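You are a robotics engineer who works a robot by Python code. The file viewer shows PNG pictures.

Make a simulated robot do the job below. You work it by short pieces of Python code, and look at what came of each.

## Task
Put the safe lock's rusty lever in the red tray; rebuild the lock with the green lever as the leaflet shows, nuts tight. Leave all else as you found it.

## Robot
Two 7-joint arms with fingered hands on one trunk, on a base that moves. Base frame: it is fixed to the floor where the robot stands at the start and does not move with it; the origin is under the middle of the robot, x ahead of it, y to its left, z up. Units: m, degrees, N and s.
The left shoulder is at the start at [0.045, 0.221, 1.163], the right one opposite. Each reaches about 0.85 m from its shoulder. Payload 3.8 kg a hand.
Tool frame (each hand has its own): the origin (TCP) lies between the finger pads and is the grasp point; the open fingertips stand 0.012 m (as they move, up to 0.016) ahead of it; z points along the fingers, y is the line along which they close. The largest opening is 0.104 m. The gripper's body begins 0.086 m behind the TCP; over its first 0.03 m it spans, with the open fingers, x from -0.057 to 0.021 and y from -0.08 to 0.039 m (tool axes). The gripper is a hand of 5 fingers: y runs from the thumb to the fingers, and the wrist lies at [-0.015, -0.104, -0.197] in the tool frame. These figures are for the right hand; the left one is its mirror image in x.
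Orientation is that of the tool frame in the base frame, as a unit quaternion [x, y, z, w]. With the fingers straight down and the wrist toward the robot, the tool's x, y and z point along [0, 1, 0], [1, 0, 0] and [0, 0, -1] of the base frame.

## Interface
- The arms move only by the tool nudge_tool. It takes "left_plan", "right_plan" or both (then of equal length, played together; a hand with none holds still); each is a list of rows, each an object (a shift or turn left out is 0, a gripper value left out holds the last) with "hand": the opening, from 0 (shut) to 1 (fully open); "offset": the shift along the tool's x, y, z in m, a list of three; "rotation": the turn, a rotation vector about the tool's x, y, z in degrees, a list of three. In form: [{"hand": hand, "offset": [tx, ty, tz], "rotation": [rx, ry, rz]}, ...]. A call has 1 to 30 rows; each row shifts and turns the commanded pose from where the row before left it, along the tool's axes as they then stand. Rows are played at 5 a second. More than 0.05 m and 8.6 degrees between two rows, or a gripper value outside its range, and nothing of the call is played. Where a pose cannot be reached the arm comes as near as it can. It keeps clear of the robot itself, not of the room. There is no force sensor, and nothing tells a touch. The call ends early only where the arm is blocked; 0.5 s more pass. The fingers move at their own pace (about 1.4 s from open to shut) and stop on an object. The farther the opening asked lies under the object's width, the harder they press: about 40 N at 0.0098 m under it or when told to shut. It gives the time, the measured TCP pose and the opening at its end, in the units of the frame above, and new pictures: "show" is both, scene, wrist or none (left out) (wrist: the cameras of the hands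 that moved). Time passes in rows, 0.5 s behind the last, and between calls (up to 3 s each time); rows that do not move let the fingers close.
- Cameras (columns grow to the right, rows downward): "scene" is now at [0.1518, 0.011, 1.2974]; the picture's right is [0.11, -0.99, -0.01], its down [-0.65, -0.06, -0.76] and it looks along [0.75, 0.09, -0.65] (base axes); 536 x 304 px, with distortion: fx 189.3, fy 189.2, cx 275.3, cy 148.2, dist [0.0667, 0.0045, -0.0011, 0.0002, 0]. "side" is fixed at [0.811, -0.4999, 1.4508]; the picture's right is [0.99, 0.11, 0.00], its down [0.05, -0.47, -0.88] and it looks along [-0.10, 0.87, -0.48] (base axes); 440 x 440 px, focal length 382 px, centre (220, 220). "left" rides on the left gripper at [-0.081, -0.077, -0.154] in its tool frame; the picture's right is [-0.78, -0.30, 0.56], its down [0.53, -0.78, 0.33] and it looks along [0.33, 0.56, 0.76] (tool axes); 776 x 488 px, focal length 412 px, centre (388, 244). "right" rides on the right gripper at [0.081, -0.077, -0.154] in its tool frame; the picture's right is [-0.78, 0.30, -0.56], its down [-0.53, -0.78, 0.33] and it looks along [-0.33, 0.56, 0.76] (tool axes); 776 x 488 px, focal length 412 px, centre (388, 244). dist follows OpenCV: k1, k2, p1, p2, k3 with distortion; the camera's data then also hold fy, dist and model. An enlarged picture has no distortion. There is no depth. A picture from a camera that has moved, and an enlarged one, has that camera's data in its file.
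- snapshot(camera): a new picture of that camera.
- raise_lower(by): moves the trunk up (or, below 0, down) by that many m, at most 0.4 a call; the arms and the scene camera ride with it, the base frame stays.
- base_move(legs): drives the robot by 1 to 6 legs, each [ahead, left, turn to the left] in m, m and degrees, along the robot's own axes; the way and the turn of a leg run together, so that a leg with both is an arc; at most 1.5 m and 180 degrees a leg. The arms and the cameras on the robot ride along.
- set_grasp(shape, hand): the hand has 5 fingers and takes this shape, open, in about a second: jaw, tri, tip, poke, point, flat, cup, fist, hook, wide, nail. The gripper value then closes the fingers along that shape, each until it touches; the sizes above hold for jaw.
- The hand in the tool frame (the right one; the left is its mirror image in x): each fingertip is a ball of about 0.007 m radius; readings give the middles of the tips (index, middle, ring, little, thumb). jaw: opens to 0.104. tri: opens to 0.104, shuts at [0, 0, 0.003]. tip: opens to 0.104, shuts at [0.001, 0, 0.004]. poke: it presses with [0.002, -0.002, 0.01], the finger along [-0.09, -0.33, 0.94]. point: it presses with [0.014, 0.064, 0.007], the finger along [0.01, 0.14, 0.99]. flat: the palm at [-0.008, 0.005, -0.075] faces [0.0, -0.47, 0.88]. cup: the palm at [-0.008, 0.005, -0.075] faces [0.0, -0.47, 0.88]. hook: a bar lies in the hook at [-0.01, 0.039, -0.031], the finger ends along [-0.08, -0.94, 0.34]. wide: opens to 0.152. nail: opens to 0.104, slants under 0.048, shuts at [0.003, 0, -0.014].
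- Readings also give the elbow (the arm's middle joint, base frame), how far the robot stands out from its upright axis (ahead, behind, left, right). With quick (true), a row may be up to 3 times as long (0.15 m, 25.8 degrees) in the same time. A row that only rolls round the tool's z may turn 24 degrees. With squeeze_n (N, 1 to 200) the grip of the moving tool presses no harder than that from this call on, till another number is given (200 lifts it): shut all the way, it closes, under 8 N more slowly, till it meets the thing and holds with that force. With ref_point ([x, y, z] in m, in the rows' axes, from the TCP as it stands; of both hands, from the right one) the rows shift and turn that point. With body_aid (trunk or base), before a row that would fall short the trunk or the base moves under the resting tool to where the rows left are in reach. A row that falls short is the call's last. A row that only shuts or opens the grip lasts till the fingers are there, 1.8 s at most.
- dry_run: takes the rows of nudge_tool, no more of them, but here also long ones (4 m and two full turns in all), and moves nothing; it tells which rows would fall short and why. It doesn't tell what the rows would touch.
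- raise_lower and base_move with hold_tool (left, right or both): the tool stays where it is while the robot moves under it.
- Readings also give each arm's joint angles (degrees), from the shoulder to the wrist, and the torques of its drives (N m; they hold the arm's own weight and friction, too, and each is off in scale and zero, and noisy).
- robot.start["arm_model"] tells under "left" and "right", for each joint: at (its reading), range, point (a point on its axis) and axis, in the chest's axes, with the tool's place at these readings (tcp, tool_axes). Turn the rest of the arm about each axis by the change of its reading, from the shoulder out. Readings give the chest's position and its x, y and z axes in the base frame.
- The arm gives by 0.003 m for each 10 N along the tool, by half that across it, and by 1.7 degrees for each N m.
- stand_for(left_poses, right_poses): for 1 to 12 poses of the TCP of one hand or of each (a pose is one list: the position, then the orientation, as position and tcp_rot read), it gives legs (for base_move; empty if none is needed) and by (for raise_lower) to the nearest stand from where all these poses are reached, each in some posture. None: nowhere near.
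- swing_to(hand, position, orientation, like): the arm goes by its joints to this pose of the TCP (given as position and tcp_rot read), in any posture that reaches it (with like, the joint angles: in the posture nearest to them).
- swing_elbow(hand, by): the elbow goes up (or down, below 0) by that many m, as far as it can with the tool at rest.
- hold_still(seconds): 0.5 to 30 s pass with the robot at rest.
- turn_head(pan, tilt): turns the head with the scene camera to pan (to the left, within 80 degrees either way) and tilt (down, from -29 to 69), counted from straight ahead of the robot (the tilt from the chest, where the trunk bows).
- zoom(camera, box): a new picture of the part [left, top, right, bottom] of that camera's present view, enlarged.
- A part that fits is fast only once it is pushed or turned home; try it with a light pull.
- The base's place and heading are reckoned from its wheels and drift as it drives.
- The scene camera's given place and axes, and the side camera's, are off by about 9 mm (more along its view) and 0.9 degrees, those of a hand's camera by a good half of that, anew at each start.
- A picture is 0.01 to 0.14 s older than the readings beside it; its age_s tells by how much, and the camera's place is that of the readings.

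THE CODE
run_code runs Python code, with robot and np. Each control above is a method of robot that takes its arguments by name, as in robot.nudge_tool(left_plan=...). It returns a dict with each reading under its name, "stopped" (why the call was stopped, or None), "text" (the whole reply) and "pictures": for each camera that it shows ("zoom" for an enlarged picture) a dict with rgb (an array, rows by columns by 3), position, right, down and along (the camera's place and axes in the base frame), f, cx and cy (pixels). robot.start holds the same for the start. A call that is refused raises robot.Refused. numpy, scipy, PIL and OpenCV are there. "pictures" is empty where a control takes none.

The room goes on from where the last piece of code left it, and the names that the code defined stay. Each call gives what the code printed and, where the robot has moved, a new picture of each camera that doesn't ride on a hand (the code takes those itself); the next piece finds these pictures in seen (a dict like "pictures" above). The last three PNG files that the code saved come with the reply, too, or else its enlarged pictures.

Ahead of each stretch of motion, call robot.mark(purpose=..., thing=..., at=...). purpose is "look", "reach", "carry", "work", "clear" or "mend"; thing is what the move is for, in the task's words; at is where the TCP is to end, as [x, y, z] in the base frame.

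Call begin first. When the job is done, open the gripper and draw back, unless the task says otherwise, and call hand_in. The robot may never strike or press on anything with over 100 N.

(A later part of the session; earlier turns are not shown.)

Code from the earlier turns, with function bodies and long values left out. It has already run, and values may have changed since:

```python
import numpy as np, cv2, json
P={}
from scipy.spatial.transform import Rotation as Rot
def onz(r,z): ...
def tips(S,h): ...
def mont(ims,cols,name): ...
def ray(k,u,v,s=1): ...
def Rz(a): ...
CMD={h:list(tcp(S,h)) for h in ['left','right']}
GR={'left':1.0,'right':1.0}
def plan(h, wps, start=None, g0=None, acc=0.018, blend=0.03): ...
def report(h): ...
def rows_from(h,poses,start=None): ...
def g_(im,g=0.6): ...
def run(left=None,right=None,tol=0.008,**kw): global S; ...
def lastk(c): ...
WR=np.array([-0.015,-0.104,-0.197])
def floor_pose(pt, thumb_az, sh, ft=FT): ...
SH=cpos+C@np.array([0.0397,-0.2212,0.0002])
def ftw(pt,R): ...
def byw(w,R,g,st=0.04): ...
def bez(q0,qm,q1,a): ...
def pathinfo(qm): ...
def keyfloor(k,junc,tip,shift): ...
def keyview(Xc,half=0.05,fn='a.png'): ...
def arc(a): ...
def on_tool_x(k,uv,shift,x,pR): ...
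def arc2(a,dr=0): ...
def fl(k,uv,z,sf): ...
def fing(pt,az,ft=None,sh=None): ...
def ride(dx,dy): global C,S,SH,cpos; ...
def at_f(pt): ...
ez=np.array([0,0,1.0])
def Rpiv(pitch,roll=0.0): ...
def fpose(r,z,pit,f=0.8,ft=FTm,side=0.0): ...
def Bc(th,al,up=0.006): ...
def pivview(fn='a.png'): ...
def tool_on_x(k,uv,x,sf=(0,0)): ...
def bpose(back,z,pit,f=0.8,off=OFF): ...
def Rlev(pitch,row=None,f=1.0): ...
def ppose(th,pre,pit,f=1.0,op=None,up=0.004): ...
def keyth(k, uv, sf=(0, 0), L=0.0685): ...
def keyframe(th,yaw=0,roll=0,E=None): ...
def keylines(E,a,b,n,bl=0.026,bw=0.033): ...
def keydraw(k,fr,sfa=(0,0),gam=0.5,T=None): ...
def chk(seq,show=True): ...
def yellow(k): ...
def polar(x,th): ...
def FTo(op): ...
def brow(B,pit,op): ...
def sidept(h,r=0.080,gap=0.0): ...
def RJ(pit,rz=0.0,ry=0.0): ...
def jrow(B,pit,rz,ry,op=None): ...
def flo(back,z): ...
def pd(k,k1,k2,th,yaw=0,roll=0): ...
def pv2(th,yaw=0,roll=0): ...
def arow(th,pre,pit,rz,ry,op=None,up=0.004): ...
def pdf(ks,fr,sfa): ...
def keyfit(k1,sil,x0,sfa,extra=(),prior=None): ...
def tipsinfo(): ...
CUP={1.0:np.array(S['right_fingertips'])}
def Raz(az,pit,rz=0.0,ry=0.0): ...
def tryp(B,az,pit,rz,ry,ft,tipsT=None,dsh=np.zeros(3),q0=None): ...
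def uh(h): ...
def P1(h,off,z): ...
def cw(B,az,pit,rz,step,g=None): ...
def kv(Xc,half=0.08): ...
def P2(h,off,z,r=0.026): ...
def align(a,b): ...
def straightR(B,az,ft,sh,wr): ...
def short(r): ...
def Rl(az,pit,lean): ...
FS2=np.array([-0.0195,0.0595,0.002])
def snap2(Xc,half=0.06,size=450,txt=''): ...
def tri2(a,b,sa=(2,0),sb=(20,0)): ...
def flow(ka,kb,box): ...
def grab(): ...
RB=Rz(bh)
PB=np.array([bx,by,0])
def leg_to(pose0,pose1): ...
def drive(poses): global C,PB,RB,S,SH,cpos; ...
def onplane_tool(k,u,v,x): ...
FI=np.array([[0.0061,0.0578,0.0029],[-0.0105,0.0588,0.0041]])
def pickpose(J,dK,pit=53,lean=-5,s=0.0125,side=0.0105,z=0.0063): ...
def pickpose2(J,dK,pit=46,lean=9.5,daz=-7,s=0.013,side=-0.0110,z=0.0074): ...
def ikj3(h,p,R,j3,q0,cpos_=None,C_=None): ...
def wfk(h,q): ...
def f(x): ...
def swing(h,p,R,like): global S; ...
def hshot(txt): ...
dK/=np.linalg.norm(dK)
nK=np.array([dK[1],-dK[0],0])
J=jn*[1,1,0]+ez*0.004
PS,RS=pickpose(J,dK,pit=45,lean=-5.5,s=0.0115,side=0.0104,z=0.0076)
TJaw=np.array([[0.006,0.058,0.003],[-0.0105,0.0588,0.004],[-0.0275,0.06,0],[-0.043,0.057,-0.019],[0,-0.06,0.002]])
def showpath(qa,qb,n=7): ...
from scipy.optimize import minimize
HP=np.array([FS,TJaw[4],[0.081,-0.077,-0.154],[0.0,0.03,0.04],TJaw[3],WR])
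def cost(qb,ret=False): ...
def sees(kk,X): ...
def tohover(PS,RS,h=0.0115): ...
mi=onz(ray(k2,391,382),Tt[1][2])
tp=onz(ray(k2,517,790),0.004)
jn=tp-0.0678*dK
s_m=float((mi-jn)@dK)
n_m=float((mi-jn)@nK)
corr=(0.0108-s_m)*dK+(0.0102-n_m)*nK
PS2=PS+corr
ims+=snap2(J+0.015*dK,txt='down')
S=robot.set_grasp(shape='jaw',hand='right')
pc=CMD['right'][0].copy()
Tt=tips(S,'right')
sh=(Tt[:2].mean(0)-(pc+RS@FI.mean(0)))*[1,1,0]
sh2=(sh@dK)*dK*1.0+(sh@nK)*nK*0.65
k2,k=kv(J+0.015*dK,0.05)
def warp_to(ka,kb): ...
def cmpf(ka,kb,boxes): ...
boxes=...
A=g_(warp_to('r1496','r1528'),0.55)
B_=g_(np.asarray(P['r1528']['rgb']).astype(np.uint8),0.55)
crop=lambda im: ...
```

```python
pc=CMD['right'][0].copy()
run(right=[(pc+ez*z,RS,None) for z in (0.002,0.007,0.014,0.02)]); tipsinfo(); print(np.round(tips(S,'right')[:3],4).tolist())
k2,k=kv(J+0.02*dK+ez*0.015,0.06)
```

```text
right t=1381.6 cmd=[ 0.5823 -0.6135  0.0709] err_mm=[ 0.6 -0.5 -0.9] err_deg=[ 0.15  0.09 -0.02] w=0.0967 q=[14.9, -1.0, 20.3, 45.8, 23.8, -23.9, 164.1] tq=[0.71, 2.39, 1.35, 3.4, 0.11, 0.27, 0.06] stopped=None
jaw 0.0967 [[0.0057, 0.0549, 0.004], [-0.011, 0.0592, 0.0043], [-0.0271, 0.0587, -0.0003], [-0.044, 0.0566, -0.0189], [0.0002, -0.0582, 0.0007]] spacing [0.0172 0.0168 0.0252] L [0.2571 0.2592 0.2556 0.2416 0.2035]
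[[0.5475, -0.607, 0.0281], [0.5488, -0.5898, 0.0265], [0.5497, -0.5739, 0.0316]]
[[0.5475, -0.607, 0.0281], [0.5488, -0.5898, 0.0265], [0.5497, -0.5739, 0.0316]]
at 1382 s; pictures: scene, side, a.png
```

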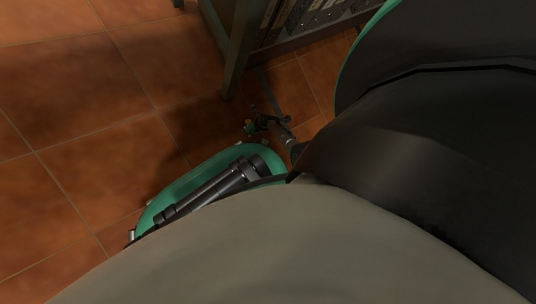

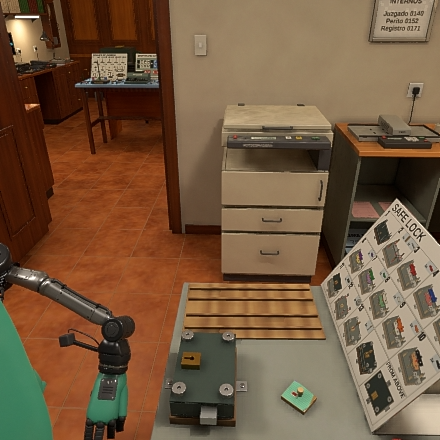

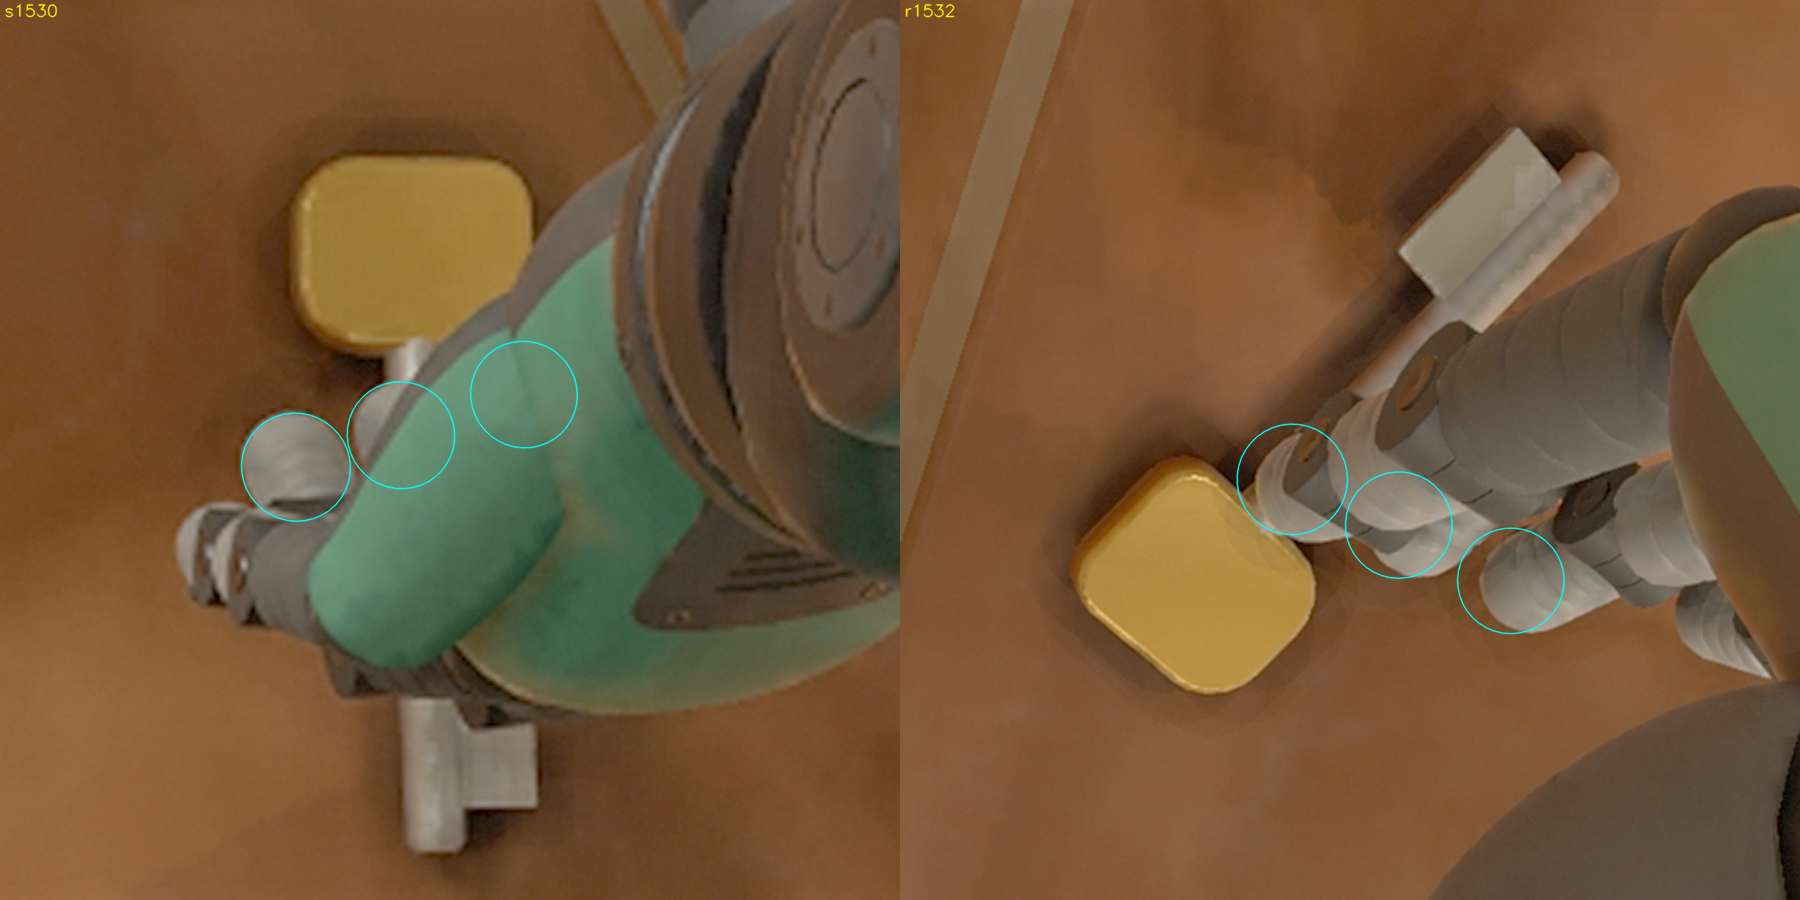

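```python
jn=onz(ray(k2,413,348),0.005); tp=onz(ray(k2,437,850),0.004); print(jn,tp)
dK=(tp-jn)*[1,1,0]; dK/=np.linalg.norm(dK); nK=np.array([dK[1],-dK[0],0]); J=jn*[1,1,0]+ez*0.004; print('tip heading',np.degrees(np.arctan2(dK[1],dK[0])),'left of bow',nK)
FMc=np.array([-0.0095,0.0635,0.0068])
RP=Rl(74,40,5)
Bp=J-0.017*dK+(0.016+0.0145)*nK; Bp[2]=0.0095; pP=Bp-RP@FMc
print(Bp,RB.T@(Bp-PB),'reach',np.linalg.norm(pP+RP@WR-SH))
pm=pP+ez*0.036
rows=plan('right',[(pm,RP,None,0.035)]); rows=[(p,R,None) for p,R,g in rows]
for p,R,g in rows[::2]+rows[-1:]: print(np.round(TJaw[[0,3,4]]@R.T+p,3).tolist(),np.round(p+R@np.array([0.081,-0.077,-0.154]),3))
print(len(rows),short(robot.dry_run(right_plan=rows_from('right',rows+[(pP,RP,None)]))))
print(np.round(CUP[1.0]@RP.T+pm,3).tolist()); print(np.round(CUP[0.02]@RP.T+pP,3).tolist())
```

```text
[ 0.5604 -0.6018  0.005 ] [ 0.4973 -0.5767  0.004 ]
tip heading 158.30166002133564 left of bow [0.3697 0.9291 0.    ]
[ 0.5875 -0.5798  0.0095] [ 0.299  -0.2868  0.0095] reach 0.6126074288022948
[[0.545, -0.606, 0.028], [0.539, -0.557, 0.049], [0.625, -0.623, 0.113]] [ 0.512 -0.694  0.227]
[[0.548, -0.605, 0.031], [0.532, -0.557, 0.05], [0.63, -0.603, 0.116]] [ 0.532 -0.692  0.232]
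[[0.552, -0.604, 0.034], [0.527, -0.56, 0.051], [0.632, -0.583, 0.119]] [ 0.554 -0.687  0.238]
[[0.559, -0.602, 0.037], [0.525, -0.564, 0.053], [0.632, -0.563, 0.121]] [ 0.576 -0.677  0.244]
[[0.568, -0.6, 0.041], [0.527, -0.569, 0.056], [0.63, -0.544, 0.123]] [ 0.599 -0.663  0.249]
[[0.578, -0.596, 0.044], [0.531, -0.574, 0.059], [0.627, -0.526, 0.125]] [ 0.62  -0.645  0.255]
[[0.589, -0.591, 0.048], [0.538, -0.578, 0.062], [0.622, -0.509, 0.127]] [ 0.639 -0.624  0.26 ]
[[0.6, -0.584, 0.052], [0.548, -0.581, 0.066], [0.616, -0.495, 0.129]] [ 0.654 -0.601  0.265]
[[0.602, -0.582, 0.053], [0.55, -0.581, 0.066], [0.615, -0.492, 0.129]] [ 0.657 -0.595  0.266]
16 OK
[[0.6, -0.635, 0.052], [0.573, -0.634, 0.04], [0.548, -0.616, 0.045], [0.523, -0.601, 0.068], [0.641, -0.605, 0.097]]
[[0.609, -0.585, 0.021], [0.588, -0.579, 0.01], [0.565, -0.571, 0.016], [0.543, -0.564, 0.038], [0.64, -0.605, 0.062]]
at 1384 s; pictures: scene, side
```

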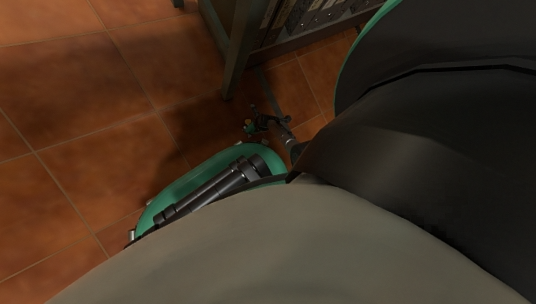

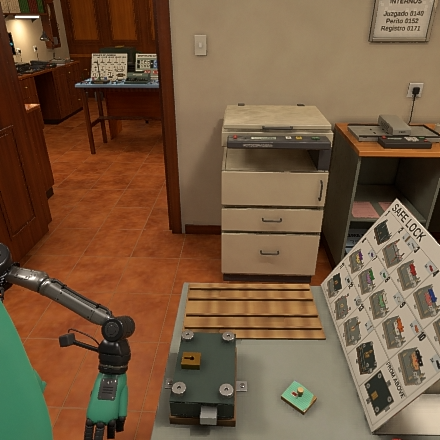

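```python
RP=Rl(60,43,1); pP=Bp-RP@FMc; pm=pP+ez*0.036
print('reach',np.linalg.norm(pP+RP@WR-SH),'cam',np.round(pP+RP@np.array([0.081,-0.077,-0.154]),3),np.round(CUP[0.02]@RP.T+pP,3).tolist())
rows=[(p,R,None) for p,R,g in plan('right',[(pm,RP,None,0.04)])]
r=robot.dry_run(right_plan=rows_from('right',rows+[(pP,RP,None)])); print(len(rows),short(r)); assert short(r)=='OK'
assert (pP+RP@np.array([0.081,-0.077,-0.154]))[0]<0.665
robot.mark(purpose='mend',thing='key on the floor',at=[float(a) for a in pP])
run(right=rows)
S=robot.set_grasp(shape='cup',hand='right'); GR['right']=1.0
rows=[(pP+ez*z,RP,g) for z,g in ((0.034,0.8),(0.031,0.6),(0.028,0.4),(0.025,0.2),(0.021,0.02),(0.017,0.02),(0.013,0.02),(0.008,0.02),(0.003,0.02),(0.0,0.02))]
run(right=rows); tipsinfo(); print(np.round(tips(S,'right')[:3],4).tolist())
k2,k=kv(J,0.08)
```

```text
reach 0.6151177137902246 cam [ 0.659 -0.629  0.224] [[0.608, -0.591, 0.02], [0.588, -0.58, 0.01], [0.568, -0.567, 0.018], [0.549, -0.556, 0.041], [0.634, -0.621, 0.057]]
12 OK
right t=1388.8 cmd=[ 0.6159 -0.5479  0.0939] err_mm=[0.5 1.  0.3] err_deg=[-0.11  0.03  0.21] w=0.0968 q=[14.9, 13.2, -9.8, 54.3, 23.6, -32.9, 124.5] tq=[1.02, 4.11, 2.06, 3.96, 0.04, 0.05, 0.07] stopped=None
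right t=1392.3 cmd=[ 0.6159 -0.5479  0.0579] err_mm=[ 0.9  1.8 -0.9] err_deg=[-0.1   0.07  0.1 ] w=0.0031 q=[27.2, 10.1, -11.7, 29.9, 33.3, -22.2, 112.5] tq=[1.8, 3.65, 2.06, 2.64, -0.27, 0.04, 0.13] stopped=None
cup 0.0031 [[0.0136, 0.0544, 0.0007], [-0.0099, 0.0613, 0.0068], [-0.0319, 0.0549, 0.0022], [-0.0573, 0.049, -0.0169], [0.0535, 0.0409, -0.0356]] spacing [0.0252 0.0234 0.0323] L [0.2549 0.2625 0.2554 0.2401 0.2275]
[[0.6095, -0.5873, 0.0197], [0.5888, -0.5765, 0.0101], [0.5704, -0.5641, 0.0175]]
[[0.6095, -0.5873, 0.0197], [0.5888, -0.5765, 0.0101], [0.5704, -0.5641, 0.0175]]
at 1392 s; pictures: scene, side, a.png
```

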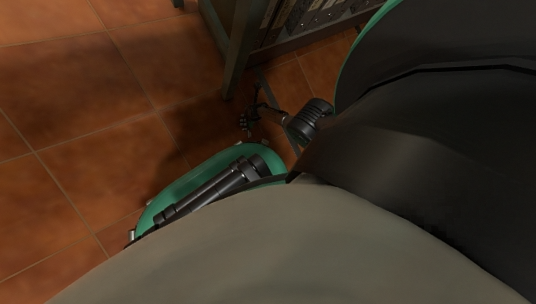

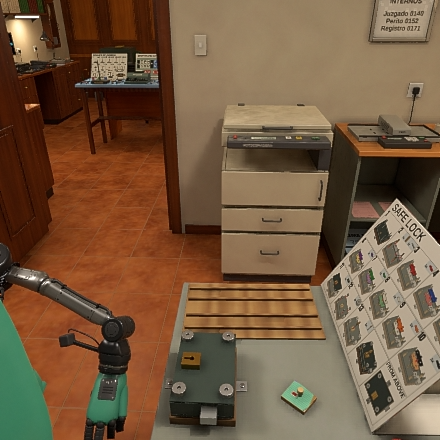

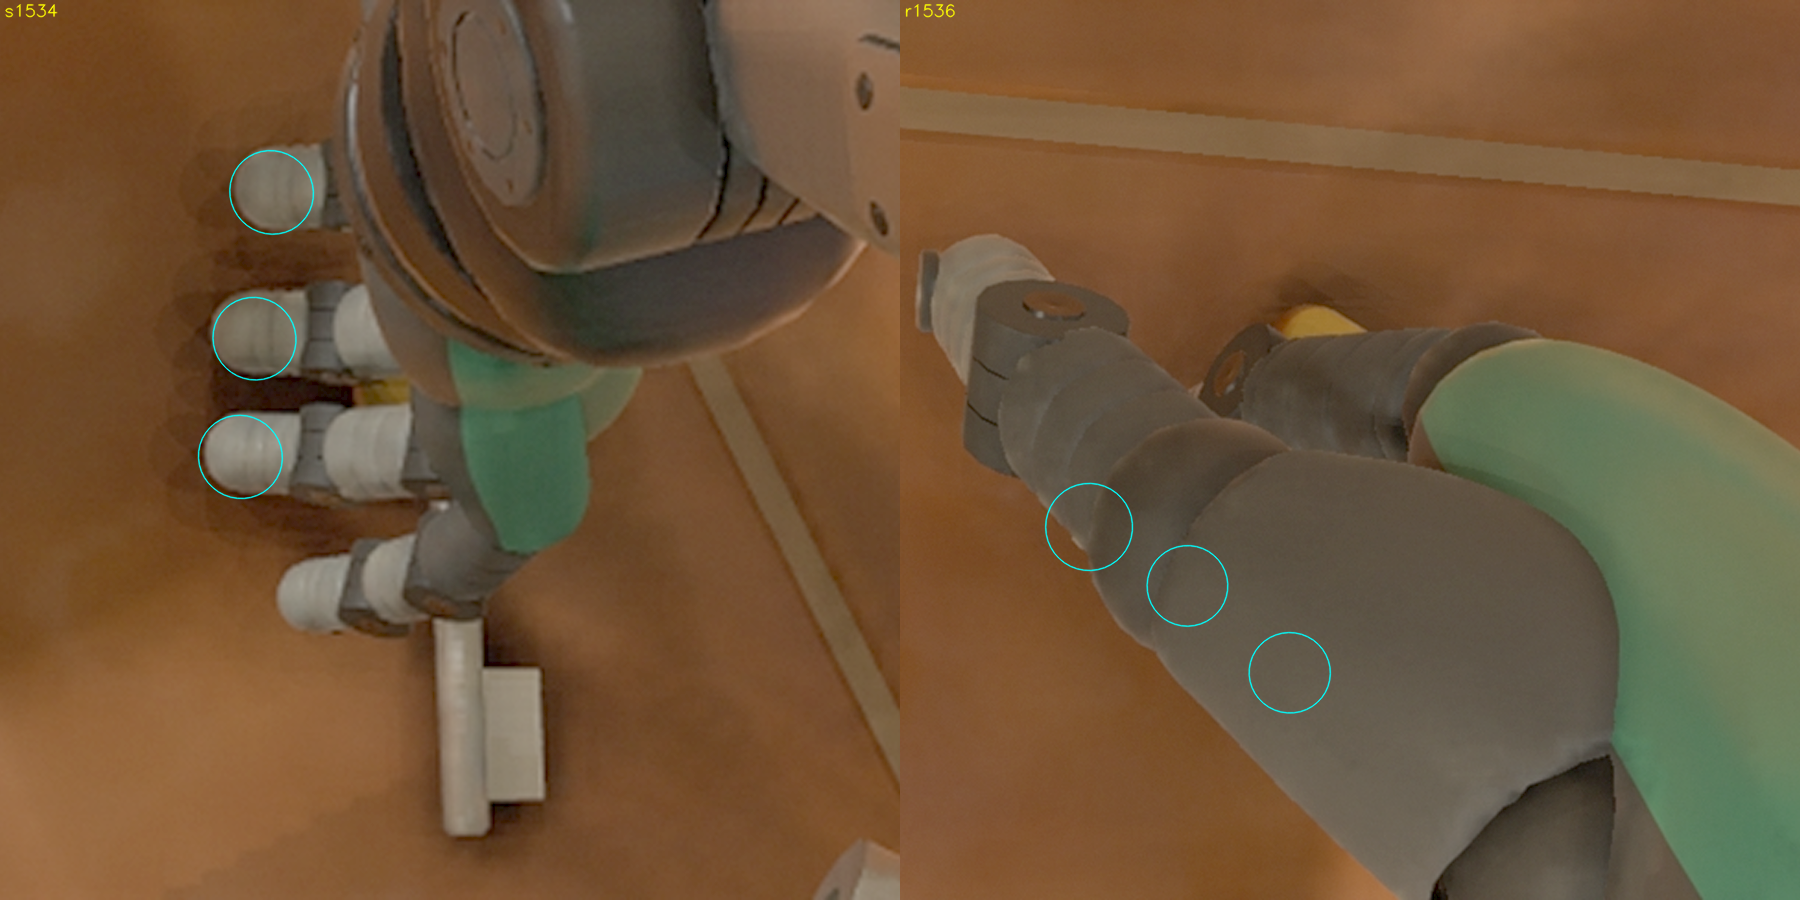

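```python
f0=tips(S,'right')[1]; fb=RB.T@(f0-PB)
f1=f0+0.054*uh(238); f2=f1+0.048*uh(193)
poses=[list((f-Rz(hh)@fb)[:2])+[hh] for f,hh in ((f1,9.0),(f2,7.5))]; print(np.round(poses,3))
robot.mark(purpose='mend',thing='key on the floor',at=[float(a) for a in CMD['right'][0]+f2-f0])
drive(poses); print(f2,np.round(tips(S,'right')[:3],4).tolist())
k2,k=kv(f2+np.array([-0.015,0.025,-0.005]),0.08)
```

```text
[[ 0.219 -0.389  9.   ]
 [ 0.178 -0.391  7.5  ]]
[[-0.0279, -0.0317, -1.6], [-0.0404, 0.0039, -1.5]] None [0.1871, -0.3921, 7.4] [0.41, 0.373, 0.562, 0.345] 1395.8
[ 0.5134 -0.6331  0.0101] [[0.5316, -0.6494, 0.0192], [0.5132, -0.6363, 0.0088], [0.4929, -0.623, 0.017]]
[[0.5316, -0.6494, 0.0192], [0.5132, -0.6363, 0.0088], [0.4929, -0.623, 0.017]]
at 1396 s; pictures: scene, side, a.png
```

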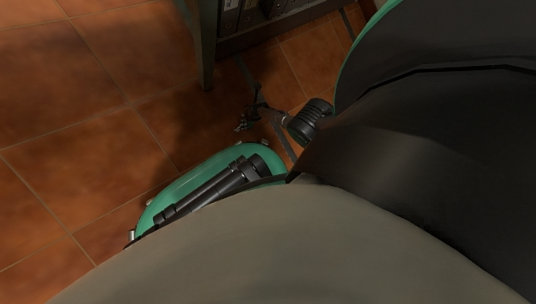

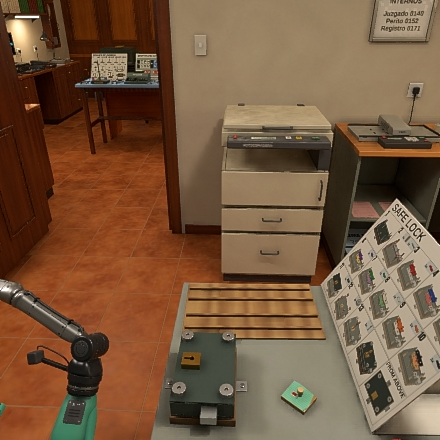

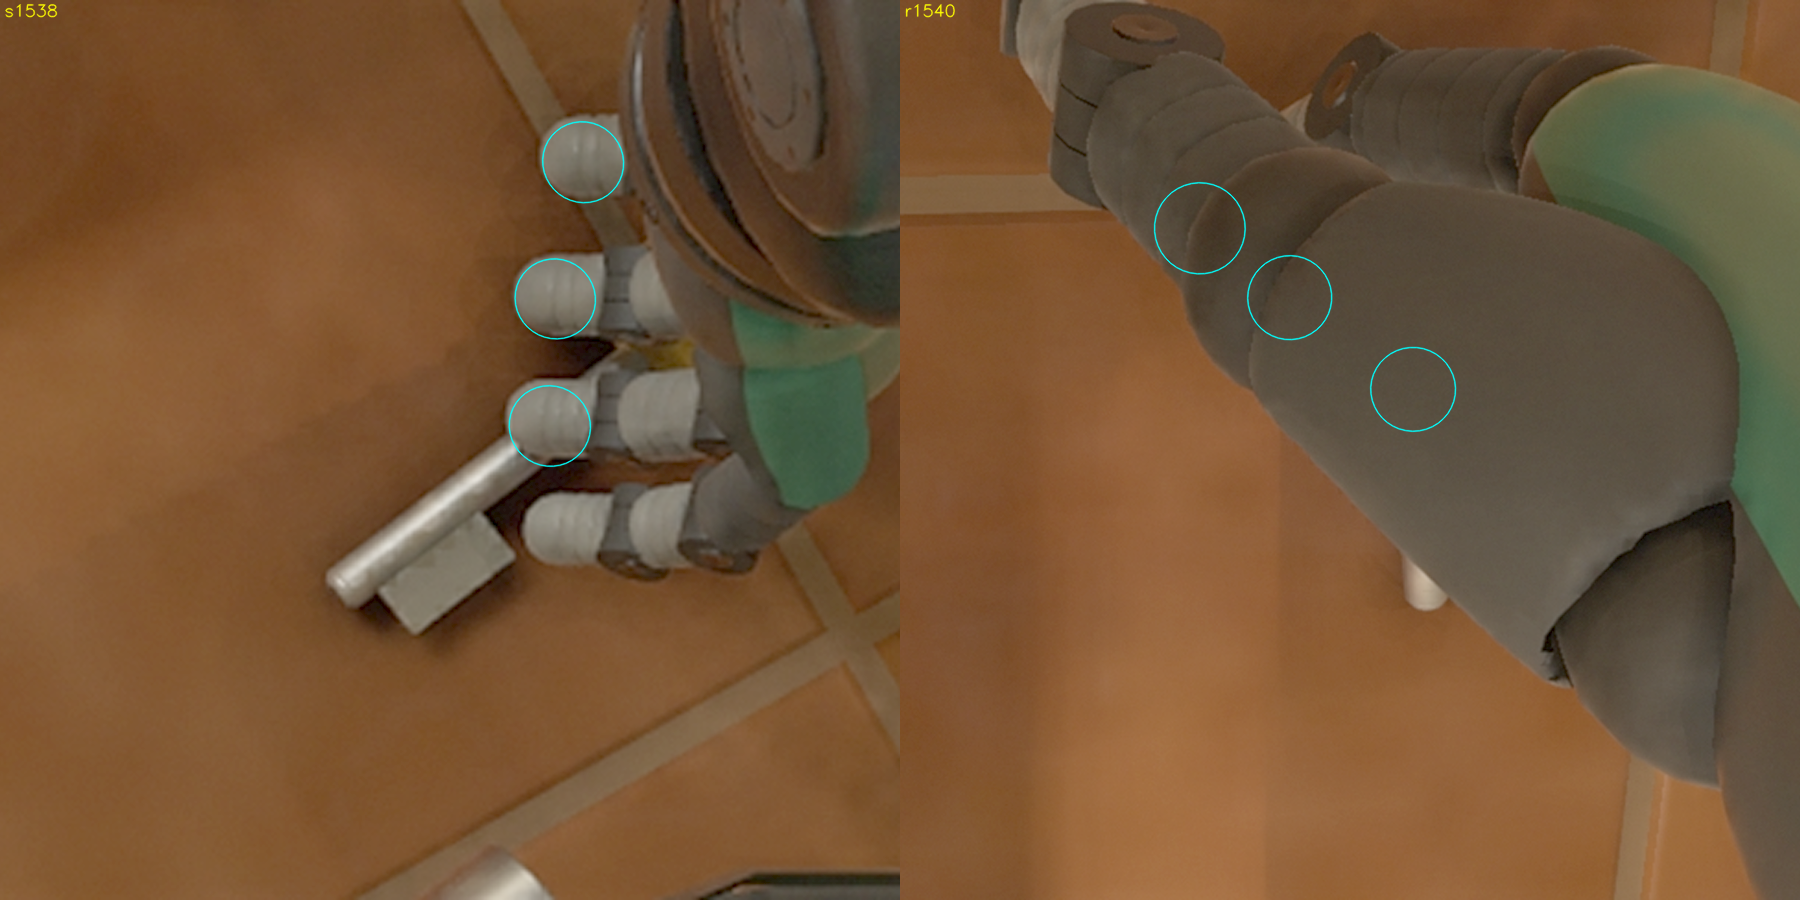

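```python
a=onz(ray(k2,522,450+4),0.004); tp=onz(ray(k2,341,593+4),0.004); dK=(tp-a); dK/=np.linalg.norm(dK); J=tp-0.0685*dK
azk=np.degrees(np.arctan2(dK[1],dK[0])); nK=np.array([-dK[1],dK[0],0]); print(J,tp,azk,RB.T@(J+0.012*dK-PB))
FM=np.array([-0.0208,0.0609,0.0043])
def pickB(J,dK,pit=40,lean=10,s=0.012,z=0.0069,daz=0):
    R=Rl(np.degrees(np.arctan2(dK[1],dK[0]))+daz,pit,lean); p=J+s*dK-R@FM; p[2]=z-(R@np.array([-0.011,0.059,0.004]))[2]
    print('reach',np.linalg.norm(p+R@WR-SH)); return p,R
PS,RS=pickB(J,dK)
p0,R0=CMD['right']
rows=plan('right',[(p0+ez*0.012,R0,None,0.01),(PS+ez*0.014,RS,None,0.03),(PS,RS,None,0.005)])
print(len(rows),robot.dry_run(right_plan=rows_from('right',[(p,R,None) for p,R,g in rows]))['text'])
qa,e=ikj3('right',PS+ez*0.02,RS,-13,[16,10,-13,42,13,-16,100]); print(np.round(qa))
```

```text
[ 0.4974 -0.6458  0.004 ] [ 0.4823 -0.579   0.004 ] 102.75603850944931 [ 0.2739 -0.2796  0.004 ]
reach 0.6186901613874957
14 every row is in reach
right fingertips at the last pose, as now bent (base frame): [[0.527, -0.627, 0.017], [0.507, -0.631, 0.003], [0.482, -0.636, 0.007], [0.456, -0.641, 0.025], [0.562, -0.629, 0.06]]
[ 17.  12. -13.  43.  31. -19.  72.]
at 1396 s; pictures: scene, side
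```

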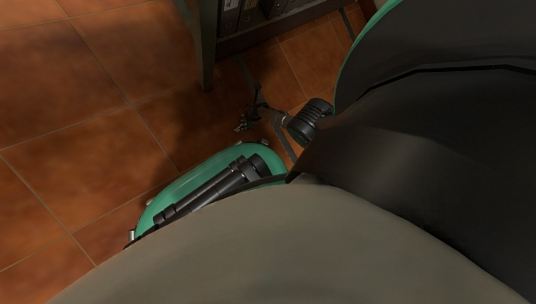

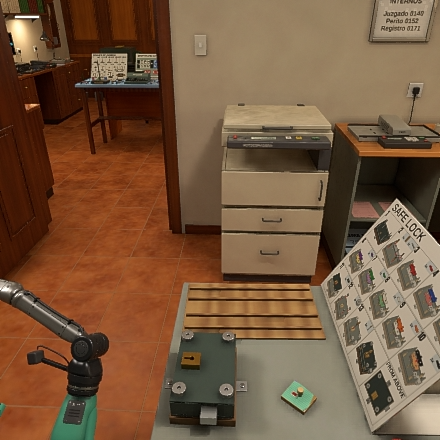

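```python
ESCB=np.array([0,np.sin(np.radians(40)),np.cos(np.radians(40))]); TIPB=np.array([0,-np.cos(np.radians(40)),np.sin(np.radians(40))])
def showB(qa,qb,n=7):
    for t in np.linspace(0,1,n):
        p,R,pts=wfk('right',qa+(np.array(qb)-qa)*t)
        print(round(t,2),'tips',np.round(p+R@FS2,3),'thumb',np.round(p+R@TJaw[4],2),'cam',np.round(p+R@np.array([0.081,-0.077,-0.154]),2),'elb',np.round(pts[3],2),'keytip',np.round(R@TIPB,2),'esc_z',round((R@ESCB)[2],2),'x_z',round(R[2,0],2))
def costB(qb):
    c=0; mx=0; my=0
    for t in np.linspace(0.08,1,8):
        p,R,pts=wfk('right',qa+(qb-qa)*t); Wp=HP@R.T+p
        mx=max(mx,Wp[:,0].max()); my=min(my,Wp[:,1].min()); c+=R[2,0]**2*0.4
    c+=max(0,mx-0.67)**2*3000+max(0,-1.3-my)**2*3000+((R@ESCB)[2]-0.5)**2*50+R[2,0]**2*30+(((qb-qa)/60)**4).sum()*0.3+(p[2])*1.0
    return c
s=minimize(costB,np.array([17,70,-13,60,60,45,35.]),method='Nelder-Mead',options=dict(maxiter=2500,xatol=0.5,fatol=1e-3))
QC=s.x; print(np.round(QC),s.fun); showB(qa,QC,9)
```

```text
[ 22.  66. -10.  10.  68.  63.  38.] 2.341470928707512
0.0 tips [ 0.496 -0.634  0.027] thumb [ 0.48 -0.54  0.11] cam [ 0.56 -0.62  0.25] elb [ 0.33 -0.65  0.58] keytip [-0.22  0.98  0.  ] esc_z -0.98 x_z 0.17
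0.12 tips [ 0.529 -0.745  0.041] thumb [ 0.5  -0.64  0.1 ] cam [ 0.56 -0.69  0.26] elb [ 0.34 -0.68  0.59] keytip [-0.21  0.96 -0.17] esc_z -0.95 x_z 0.27
0.25 tips [ 0.562 -0.858  0.077] thumb [ 0.53 -0.75  0.12] cam [ 0.56 -0.77  0.29] elb [ 0.35 -0.72  0.6 ] keytip [-0.18  0.92 -0.35] esc_z -0.87 x_z 0.36
0.38 tips [ 0.592 -0.97   0.137] thumb [ 0.55 -0.86  0.15] cam [ 0.56 -0.84  0.33] elb [ 0.36 -0.74  0.62] keytip [-0.13  0.83 -0.55] esc_z -0.73 x_z 0.41
0.5 tips [ 0.617 -1.075  0.221] thumb [ 0.58 -0.96  0.21] cam [ 0.56 -0.91  0.37] elb [ 0.37 -0.77  0.64] keytip [-0.05  0.69 -0.72] esc_z -0.55 x_z 0.42
0.62 tips [ 0.634 -1.165  0.327] thumb [ 0.6  -1.06  0.28] cam [ 0.56 -0.97  0.43] elb [ 0.38 -0.8   0.66] keytip [ 0.04  0.49 -0.87] esc_z -0.32 x_z 0.38
0.75 tips [ 0.642 -1.235  0.451] thumb [ 0.61 -1.15  0.37] cam [ 0.56 -1.02  0.49] elb [ 0.39 -0.82  0.69] keytip [ 0.15  0.26 -0.95] esc_z -0.06 x_z 0.29
0.88 tips [ 0.638 -1.28   0.585] thumb [ 0.62 -1.22  0.48] cam [ 0.55 -1.07  0.55] elb [ 0.4  -0.84  0.71] keytip [ 0.26 -0.02 -0.96] esc_z 0.21 x_z 0.16
1.0 tips [ 0.622 -1.296  0.723] thumb [ 0.62 -1.27  0.61] cam [ 0.55 -1.1   0.62] elb [ 0.41 -0.85  0.74] keytip [ 0.37 -0.29 -0.88] esc_z 0.47 x_z 0.0
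at 1396 s; pictures: none, as the robot has not moved
```

```python
print('wall base',onz(ray('l1065',374,58),0.0),onz(ray('l1065',420,20),0.0))
def costB(qb):
    c=0; mx=0; L_=0; pp=None
    for t in np.linspace(0.0,1,9):
        p,R,pts=wfk('right',qa+(qb-qa)*t); Wp=HP@R.T+p
        mx=max(mx,Wp[:,0].max()); c+=R[2,0]**2*0.3
        if pp is not None: L_+=np.linalg.norm(Wp[0]-pp)
        pp=Wp[0]
    c+=max(0,mx-0.67)**2*3000+((R@ESCB)[2]-0.5)**2*50+R[2,0]**2*30+(((qb-qa)/110)**4).sum()*0.3+L_*4+max(0,qb[5]-92)**2*0.02+max(0,25-qb[3])**2*0.01
    return c
s=minimize(costB,np.array([17,40,-13,40,60,85,35.]),method='Nelder-Mead',options=dict(maxiter=2500,xatol=0.5,fatol=1e-3))
QC=s.x; print(np.round(QC),s.fun); showB(qa,QC,9)
pC,RC,_=wfk('right',QC); print(robot.dry_run(right_plan=rows_from('right',[(pC,RC,None)]))['text'][:330])
```

```text
wall base [ 0.7286 -1.6026  0.    ] [ 0.4571 -1.5772  0.    ]
[  9.  42. -27.  41.  80.  93.   5.] 3.3669727100048195
0.0 tips [ 0.496 -0.634  0.027] thumb [ 0.48 -0.54  0.11] cam [ 0.56 -0.62  0.25] elb [ 0.33 -0.65  0.58] keytip [-0.22  0.98  0.  ] esc_z -0.98 x_z 0.17
0.12 tips [ 0.543 -0.68   0.043] thumb [ 0.51 -0.59  0.11] cam [ 0.55 -0.64  0.27] elb [ 0.33 -0.67  0.59] keytip [-0.27  0.95 -0.13] esc_z -0.92 x_z 0.36
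0.25 tips [ 0.584 -0.731  0.074] thumb [ 0.53 -0.63  0.12] cam [ 0.54 -0.67  0.29] elb [ 0.32 -0.69  0.59] keytip [-0.28  0.91 -0.3 ] esc_z -0.81 x_z 0.5
0.38 tips [ 0.617 -0.786  0.119] thumb [ 0.55 -0.69  0.14] cam [ 0.53 -0.69  0.31] elb [ 0.32 -0.71  0.6 ] keytip [-0.24  0.83 -0.49] esc_z -0.66 x_z 0.57
0.5 tips [ 0.64  -0.841  0.176] thumb [ 0.57 -0.74  0.16] cam [ 0.52 -0.72  0.33] elb [ 0.32 -0.72  0.61] keytip [-0.15  0.71 -0.68] esc_z -0.47 x_z 0.56
0.62 tips [ 0.65  -0.893  0.242] thumb [ 0.59 -0.8   0.19] cam [ 0.51 -0.74  0.34] elb [ 0.32 -0.74  0.62] keytip [-0.02  0.54 -0.84] esc_z -0.25 x_z 0.48
0.75 tips [ 0.648 -0.938  0.315] thumb [ 0.6  -0.86  0.24] cam [ 0.5  -0.77  0.35] elb [ 0.32 -0.75  0.63] keytip [ 0.13  0.32 -0.94] esc_z -0.01 x_z 0.35
0.88 tips [ 0.633 -0.974  0.391] thumb [ 0.6  -0.92  0.29] cam [ 0.49 -0.79  0.36] elb [ 0.32 -0.77  0.64] keytip [ 0.29  0.06 -0.96] esc_z 0.23 x_z 0.17
1.0 tips [ 0.607 -0.997  0.467] thumb [ 0.59 -0.97  0.35] cam [ 0.49 -0.83  0.37] elb [ 0.33 -0.78  0.65] keytip [ 0.41 -0.21 -0.89] esc_z 0.46 x_z -0.0
right hand would fall short: row 1 (row 1: joint 7 at its end (1 is at the shoulder); short by 0.143 m and 39.0 degrees; another posture of the arm reaches the last pose; with body_aid the robot looks for a place from which the rows are in reach)
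right fingertips at the last pose, as now bent (base frame): [[0.618, -0.965, 0.466
at 1396 s; pictures: scene, side
```

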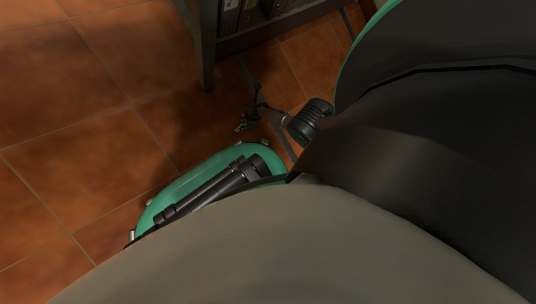

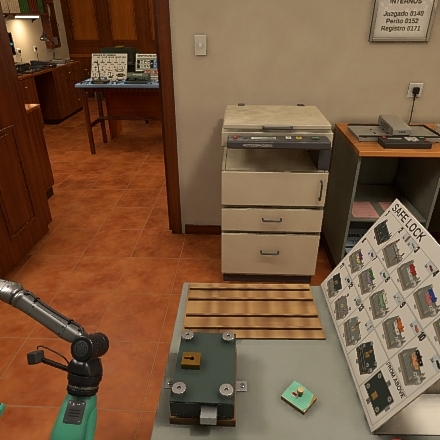

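```python
p0,R0=CMD['right']; T=np.array(S['right_fingertips'])
Rmid=Rot.from_rotvec(0.15*Rot.from_matrix(RS@R0.T).as_rotvec()).as_matrix()@R0
rows=plan('right',[(p0+ez*0.012+np.array([0.001,0.002,0]),R0,None,0.012),(PS+ez*0.017,RS,None,0.03),(PS+ez*0.012,RS,None,0.006)]); rows=[(p,R,None) for p,R,g in rows]
print([round(float((T[:4]@R.T+p)[:,2].min()),3) for p,R,g in rows])
r=robot.dry_run(right_plan=rows_from('right',rows)); assert short(r)=='OK'
robot.mark(purpose='mend',thing='key on the floor',at=[float(a) for a in PS])
run(right=rows); tipsinfo()
k2,k=kv(J+0.02*dK,0.065)
```

```text
[0.019, 0.02, 0.02, 0.02, 0.019, 0.019, 0.019, 0.019, 0.019, 0.019, 0.019, 0.014]
right t=1398.6 cmd=[ 0.4979 -0.5884  0.0612] err_mm=[0.6 0.6 0.5] err_deg=[-0.23  0.06 -0.07] w=0.0011 q=[21.8, 17.0, -30.4, 38.1, 33.6, -13.5, 86.3] tq=[1.22, 3.5, 1.89, 1.98, -0.08, 0.46, 0.02] stopped=None
cup 0.0011 [[0.0135, 0.0568, -0.001], [-0.0092, 0.063, 0.0071], [-0.0334, 0.0571, 0.0009], [-0.0562, 0.0425, -0.0152], [0.0535, 0.0409, -0.0356]] spacing [0.0249 0.0257 0.0315] L [0.2551 0.2638 0.2558 0.2371 0.2275]
[[0.5272, -0.6267, 0.029], [0.507, -0.6309, 0.015], [0.4822, -0.6359, 0.0193]]
at 1399 s; pictures: scene, side, a.png
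```

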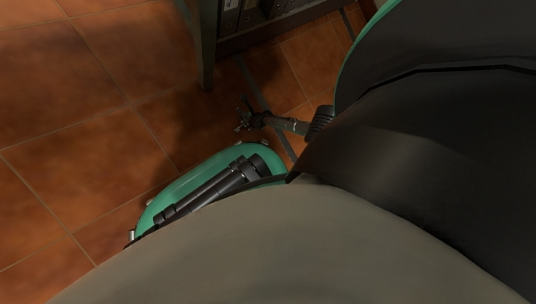

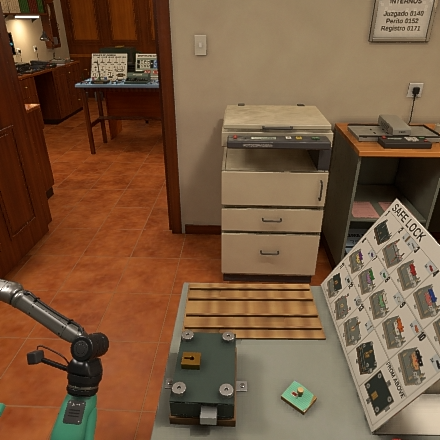

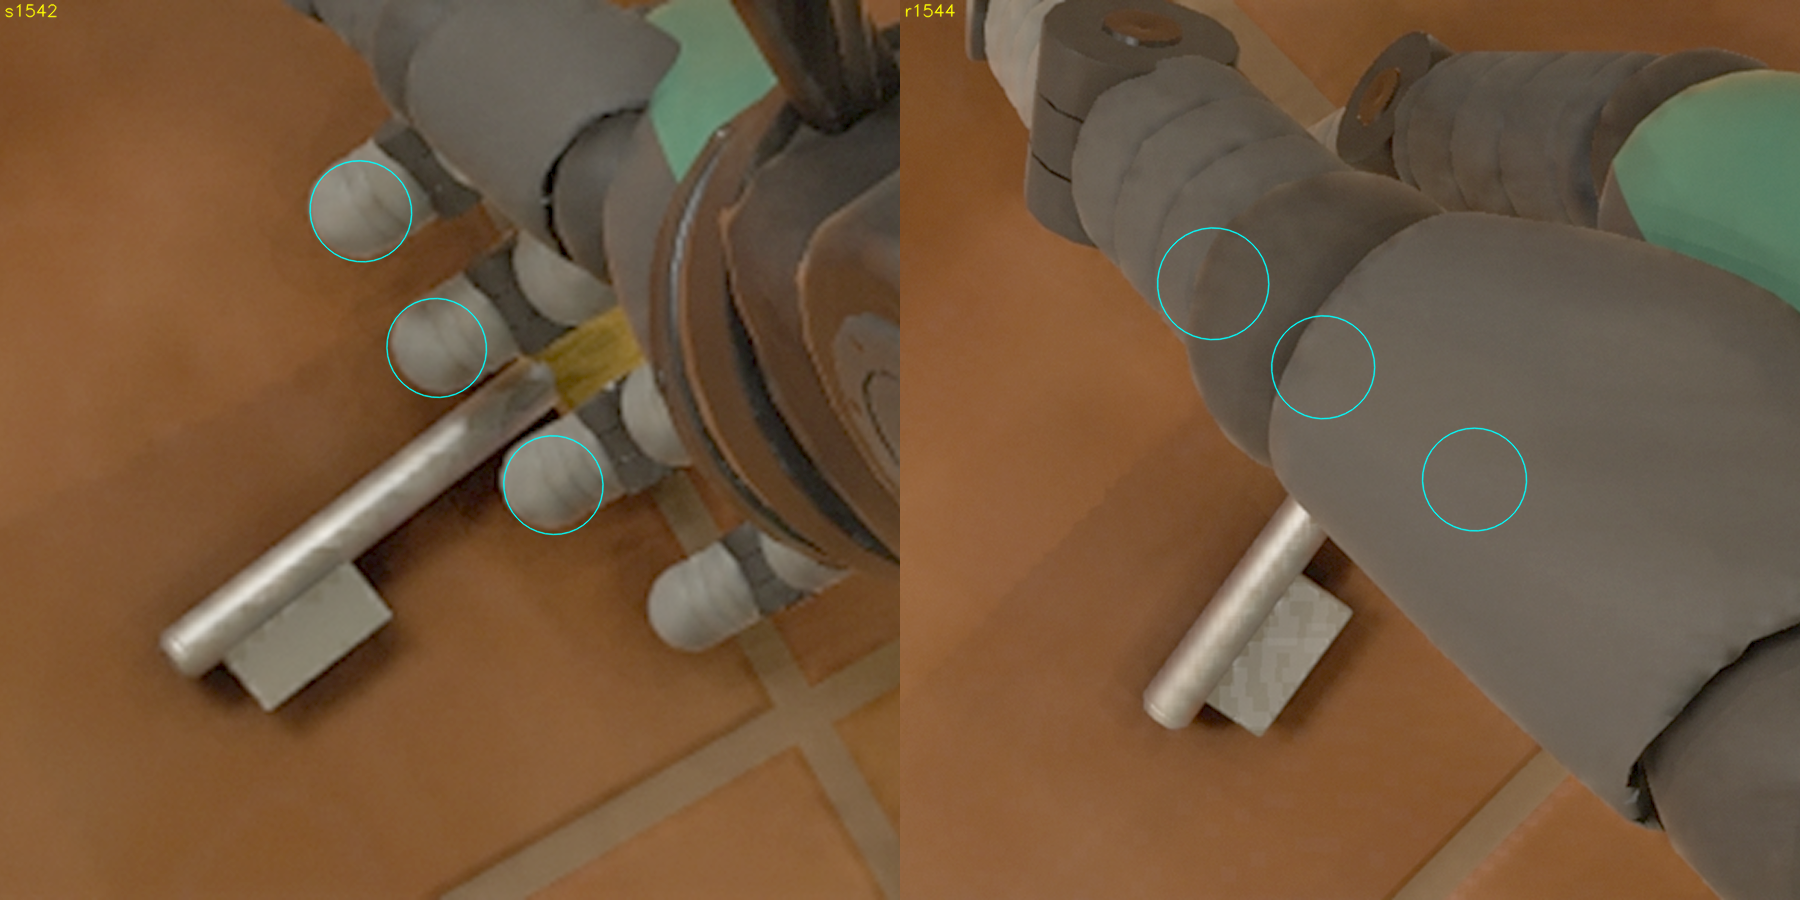

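```python
Tt=tips(S,'right')
mi=onz(ray(k2,438,345),Tt[1][2]); ri=onz(ray(k2,549,480),Tt[2][2]); jn=onz(ray(k2,540,380),0.005); tp=onz(ray(k2,176,660),0.004)
dS=(tp-jn)*[1,1,0]; print('len',np.linalg.norm(dS)); dS/=np.linalg.norm(dS); nS=np.array([-dS[1],dS[0],0]); print('az',np.degrees(np.arctan2(dS[1],dS[0])))
for nm,w in (('middle',mi),('ring',ri)): print(nm,round(float((w-jn)@dS*1000),1),round(float((w-jn)@nS*1000),1))
# the same measure in the lift that worked
for nm,(u,v),z in (('middle',(460,343),0.015),('ring',(487,489),0.0184)):
    w=onz(ray('s1402',u,v),z); j1=onz(ray('s1402',522,416),0.005); t1=onz(ray('s1402',88,481),0.004); d1=(t1-j1)*[1,1,0]; d1/=np.linalg.norm(d1)
    print('try1',nm,round(float((w-j1)@d1*1000),1),round(float((w-j1)@np.array([-d1[1],d1[0],0])*1000),1))
qa,e=ikj3('right',PS+ez*0.018,RS,-31,S['right_joint angles']); print(np.round(qa))
s=minimize(costB,QC,method='Nelder-Mead',options=dict(maxiter=1500,xatol=0.5,fatol=1e-3))
QC=s.x; print(np.round(QC),s.fun); showB(qa,QC,6); pC,RC,_=wfk('right',QC)
```

```text
len 0.06724294147723642
az 102.032967012439
middle 11.2 -12.3
ring 12.0 12.3
try1 middle 9.9 -11.2
try1 ring 11.0 12.3
[ 20.  18. -31.  42.  31. -15.  90.]
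[ 6. 18. -8. 50.  7. 92. 11.] 2.8511580018845404
0.0 tips [ 0.496 -0.634  0.025] thumb [ 0.48 -0.54  0.1 ] cam [ 0.56 -0.62  0.25] elb [ 0.35 -0.67  0.59] keytip [-0.22  0.98  0.  ] esc_z -0.98 x_z 0.17
0.2 tips [ 0.578 -0.632  0.061] thumb [ 0.51 -0.55  0.12] cam [ 0.54 -0.6   0.29] elb [ 0.33 -0.68  0.59] keytip [-0.43  0.89 -0.17] esc_z -0.84 x_z 0.51
0.4 tips [ 0.64  -0.632  0.131] thumb [ 0.54 -0.56  0.15] cam [ 0.51 -0.59  0.32] elb [ 0.32 -0.68  0.59] keytip [-0.47  0.75 -0.47] esc_z -0.58 x_z 0.67
0.6 tips [ 0.669 -0.633  0.223] thumb [ 0.57 -0.58  0.18] cam [ 0.47 -0.59  0.33] elb [ 0.31 -0.68  0.6 ] keytip [-0.3   0.57 -0.77] esc_z -0.23 x_z 0.6
0.8 tips [ 0.661 -0.634  0.324] thumb [ 0.59 -0.6   0.23] cam [ 0.43 -0.6   0.33] elb [ 0.3  -0.69  0.6 ] keytip [ 0.04  0.37 -0.93] esc_z 0.14 x_z 0.34
1.0 tips [ 0.615 -0.636  0.419] thumb [ 0.59 -0.63  0.3 ] cam [ 0.41 -0.61  0.32] elb [ 0.28 -0.69  0.6 ] keytip [ 0.45  0.17 -0.88] esc_z 0.48 x_z -0.0
at 1399 s; pictures: none, as the robot has not moved
```

```python
def costB2(qb):
    p,R,_=wfk('right',qb); f=p+R@FS2
    return costB(qb)+max(0,f[1]+0.76)**2*300
s=minimize(costB2,np.array([6,26,-12,48,30,92,9.]),method='Nelder-Mead',options=dict(maxiter=1500,xatol=0.5,fatol=1e-3))
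QC=s.x; print(np.round(QC),s.fun); showB(qa,QC,6); pC,RC,_=wfk('right',QC)
print(robot.dry_run(right_plan=rows_from('right',[(pC,RC,None)]))['text'][:330])
print(robot.stand_for(right_poses=[[float(a) for a in list(pC)+list(Rot.from_matrix(RC).as_quat())]])['text'][:300])
```

```text
[  4.  27. -15.  51.  35.  92.   4.] 2.9425523914562883
0.0 tips [ 0.496 -0.634  0.025] thumb [ 0.48 -0.54  0.1 ] cam [ 0.56 -0.62  0.25] elb [ 0.35 -0.67  0.59] keytip [-0.22  0.98  0.  ] esc_z -0.98 x_z 0.17
0.2 tips [ 0.57  -0.649  0.06 ] thumb [ 0.51 -0.56  0.12] cam [ 0.54 -0.62  0.29] elb [ 0.33 -0.68  0.59] keytip [-0.4   0.9  -0.16] esc_z -0.85 x_z 0.5
0.4 tips [ 0.629 -0.674  0.129] thumb [ 0.54 -0.6   0.15] cam [ 0.51 -0.62  0.32] elb [ 0.32 -0.7   0.6 ] keytip [-0.42  0.78 -0.46] esc_z -0.6 x_z 0.65
0.6 tips [ 0.66  -0.704  0.222] thumb [ 0.57 -0.64  0.18] cam [ 0.47 -0.63  0.33] elb [ 0.31 -0.71  0.61] keytip [-0.24  0.59 -0.77] esc_z -0.26 x_z 0.58
0.8 tips [ 0.656 -0.734  0.327] thumb [ 0.59 -0.69  0.24] cam [ 0.44 -0.64  0.33] elb [ 0.29 -0.72  0.61] keytip [ 0.09  0.33 -0.94] esc_z 0.11 x_z 0.33
1.0 tips [ 0.617 -0.757  0.43 ] thumb [ 0.59 -0.74  0.31] cam [ 0.43 -0.66  0.33] elb [ 0.28 -0.73  0.62] keytip [ 0.47  0.02 -0.88] esc_z 0.47 x_z -0.0
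right hand would fall short: row 1 (row 1: joint 7 at its end (1 is at the shoulder); short by 0.212 m and 75.0 degrees; another posture of the arm reaches the last pose; with body_aid the robot looks for a place from which the rows are in reach)
right fingertips at the last pose, as now bent (base frame): [[0.611, -0.724, 0.429
legs: [[0.0, -0.15, 0.0]]
by: 0.0
at 1399 s; pictures: scene, side
```

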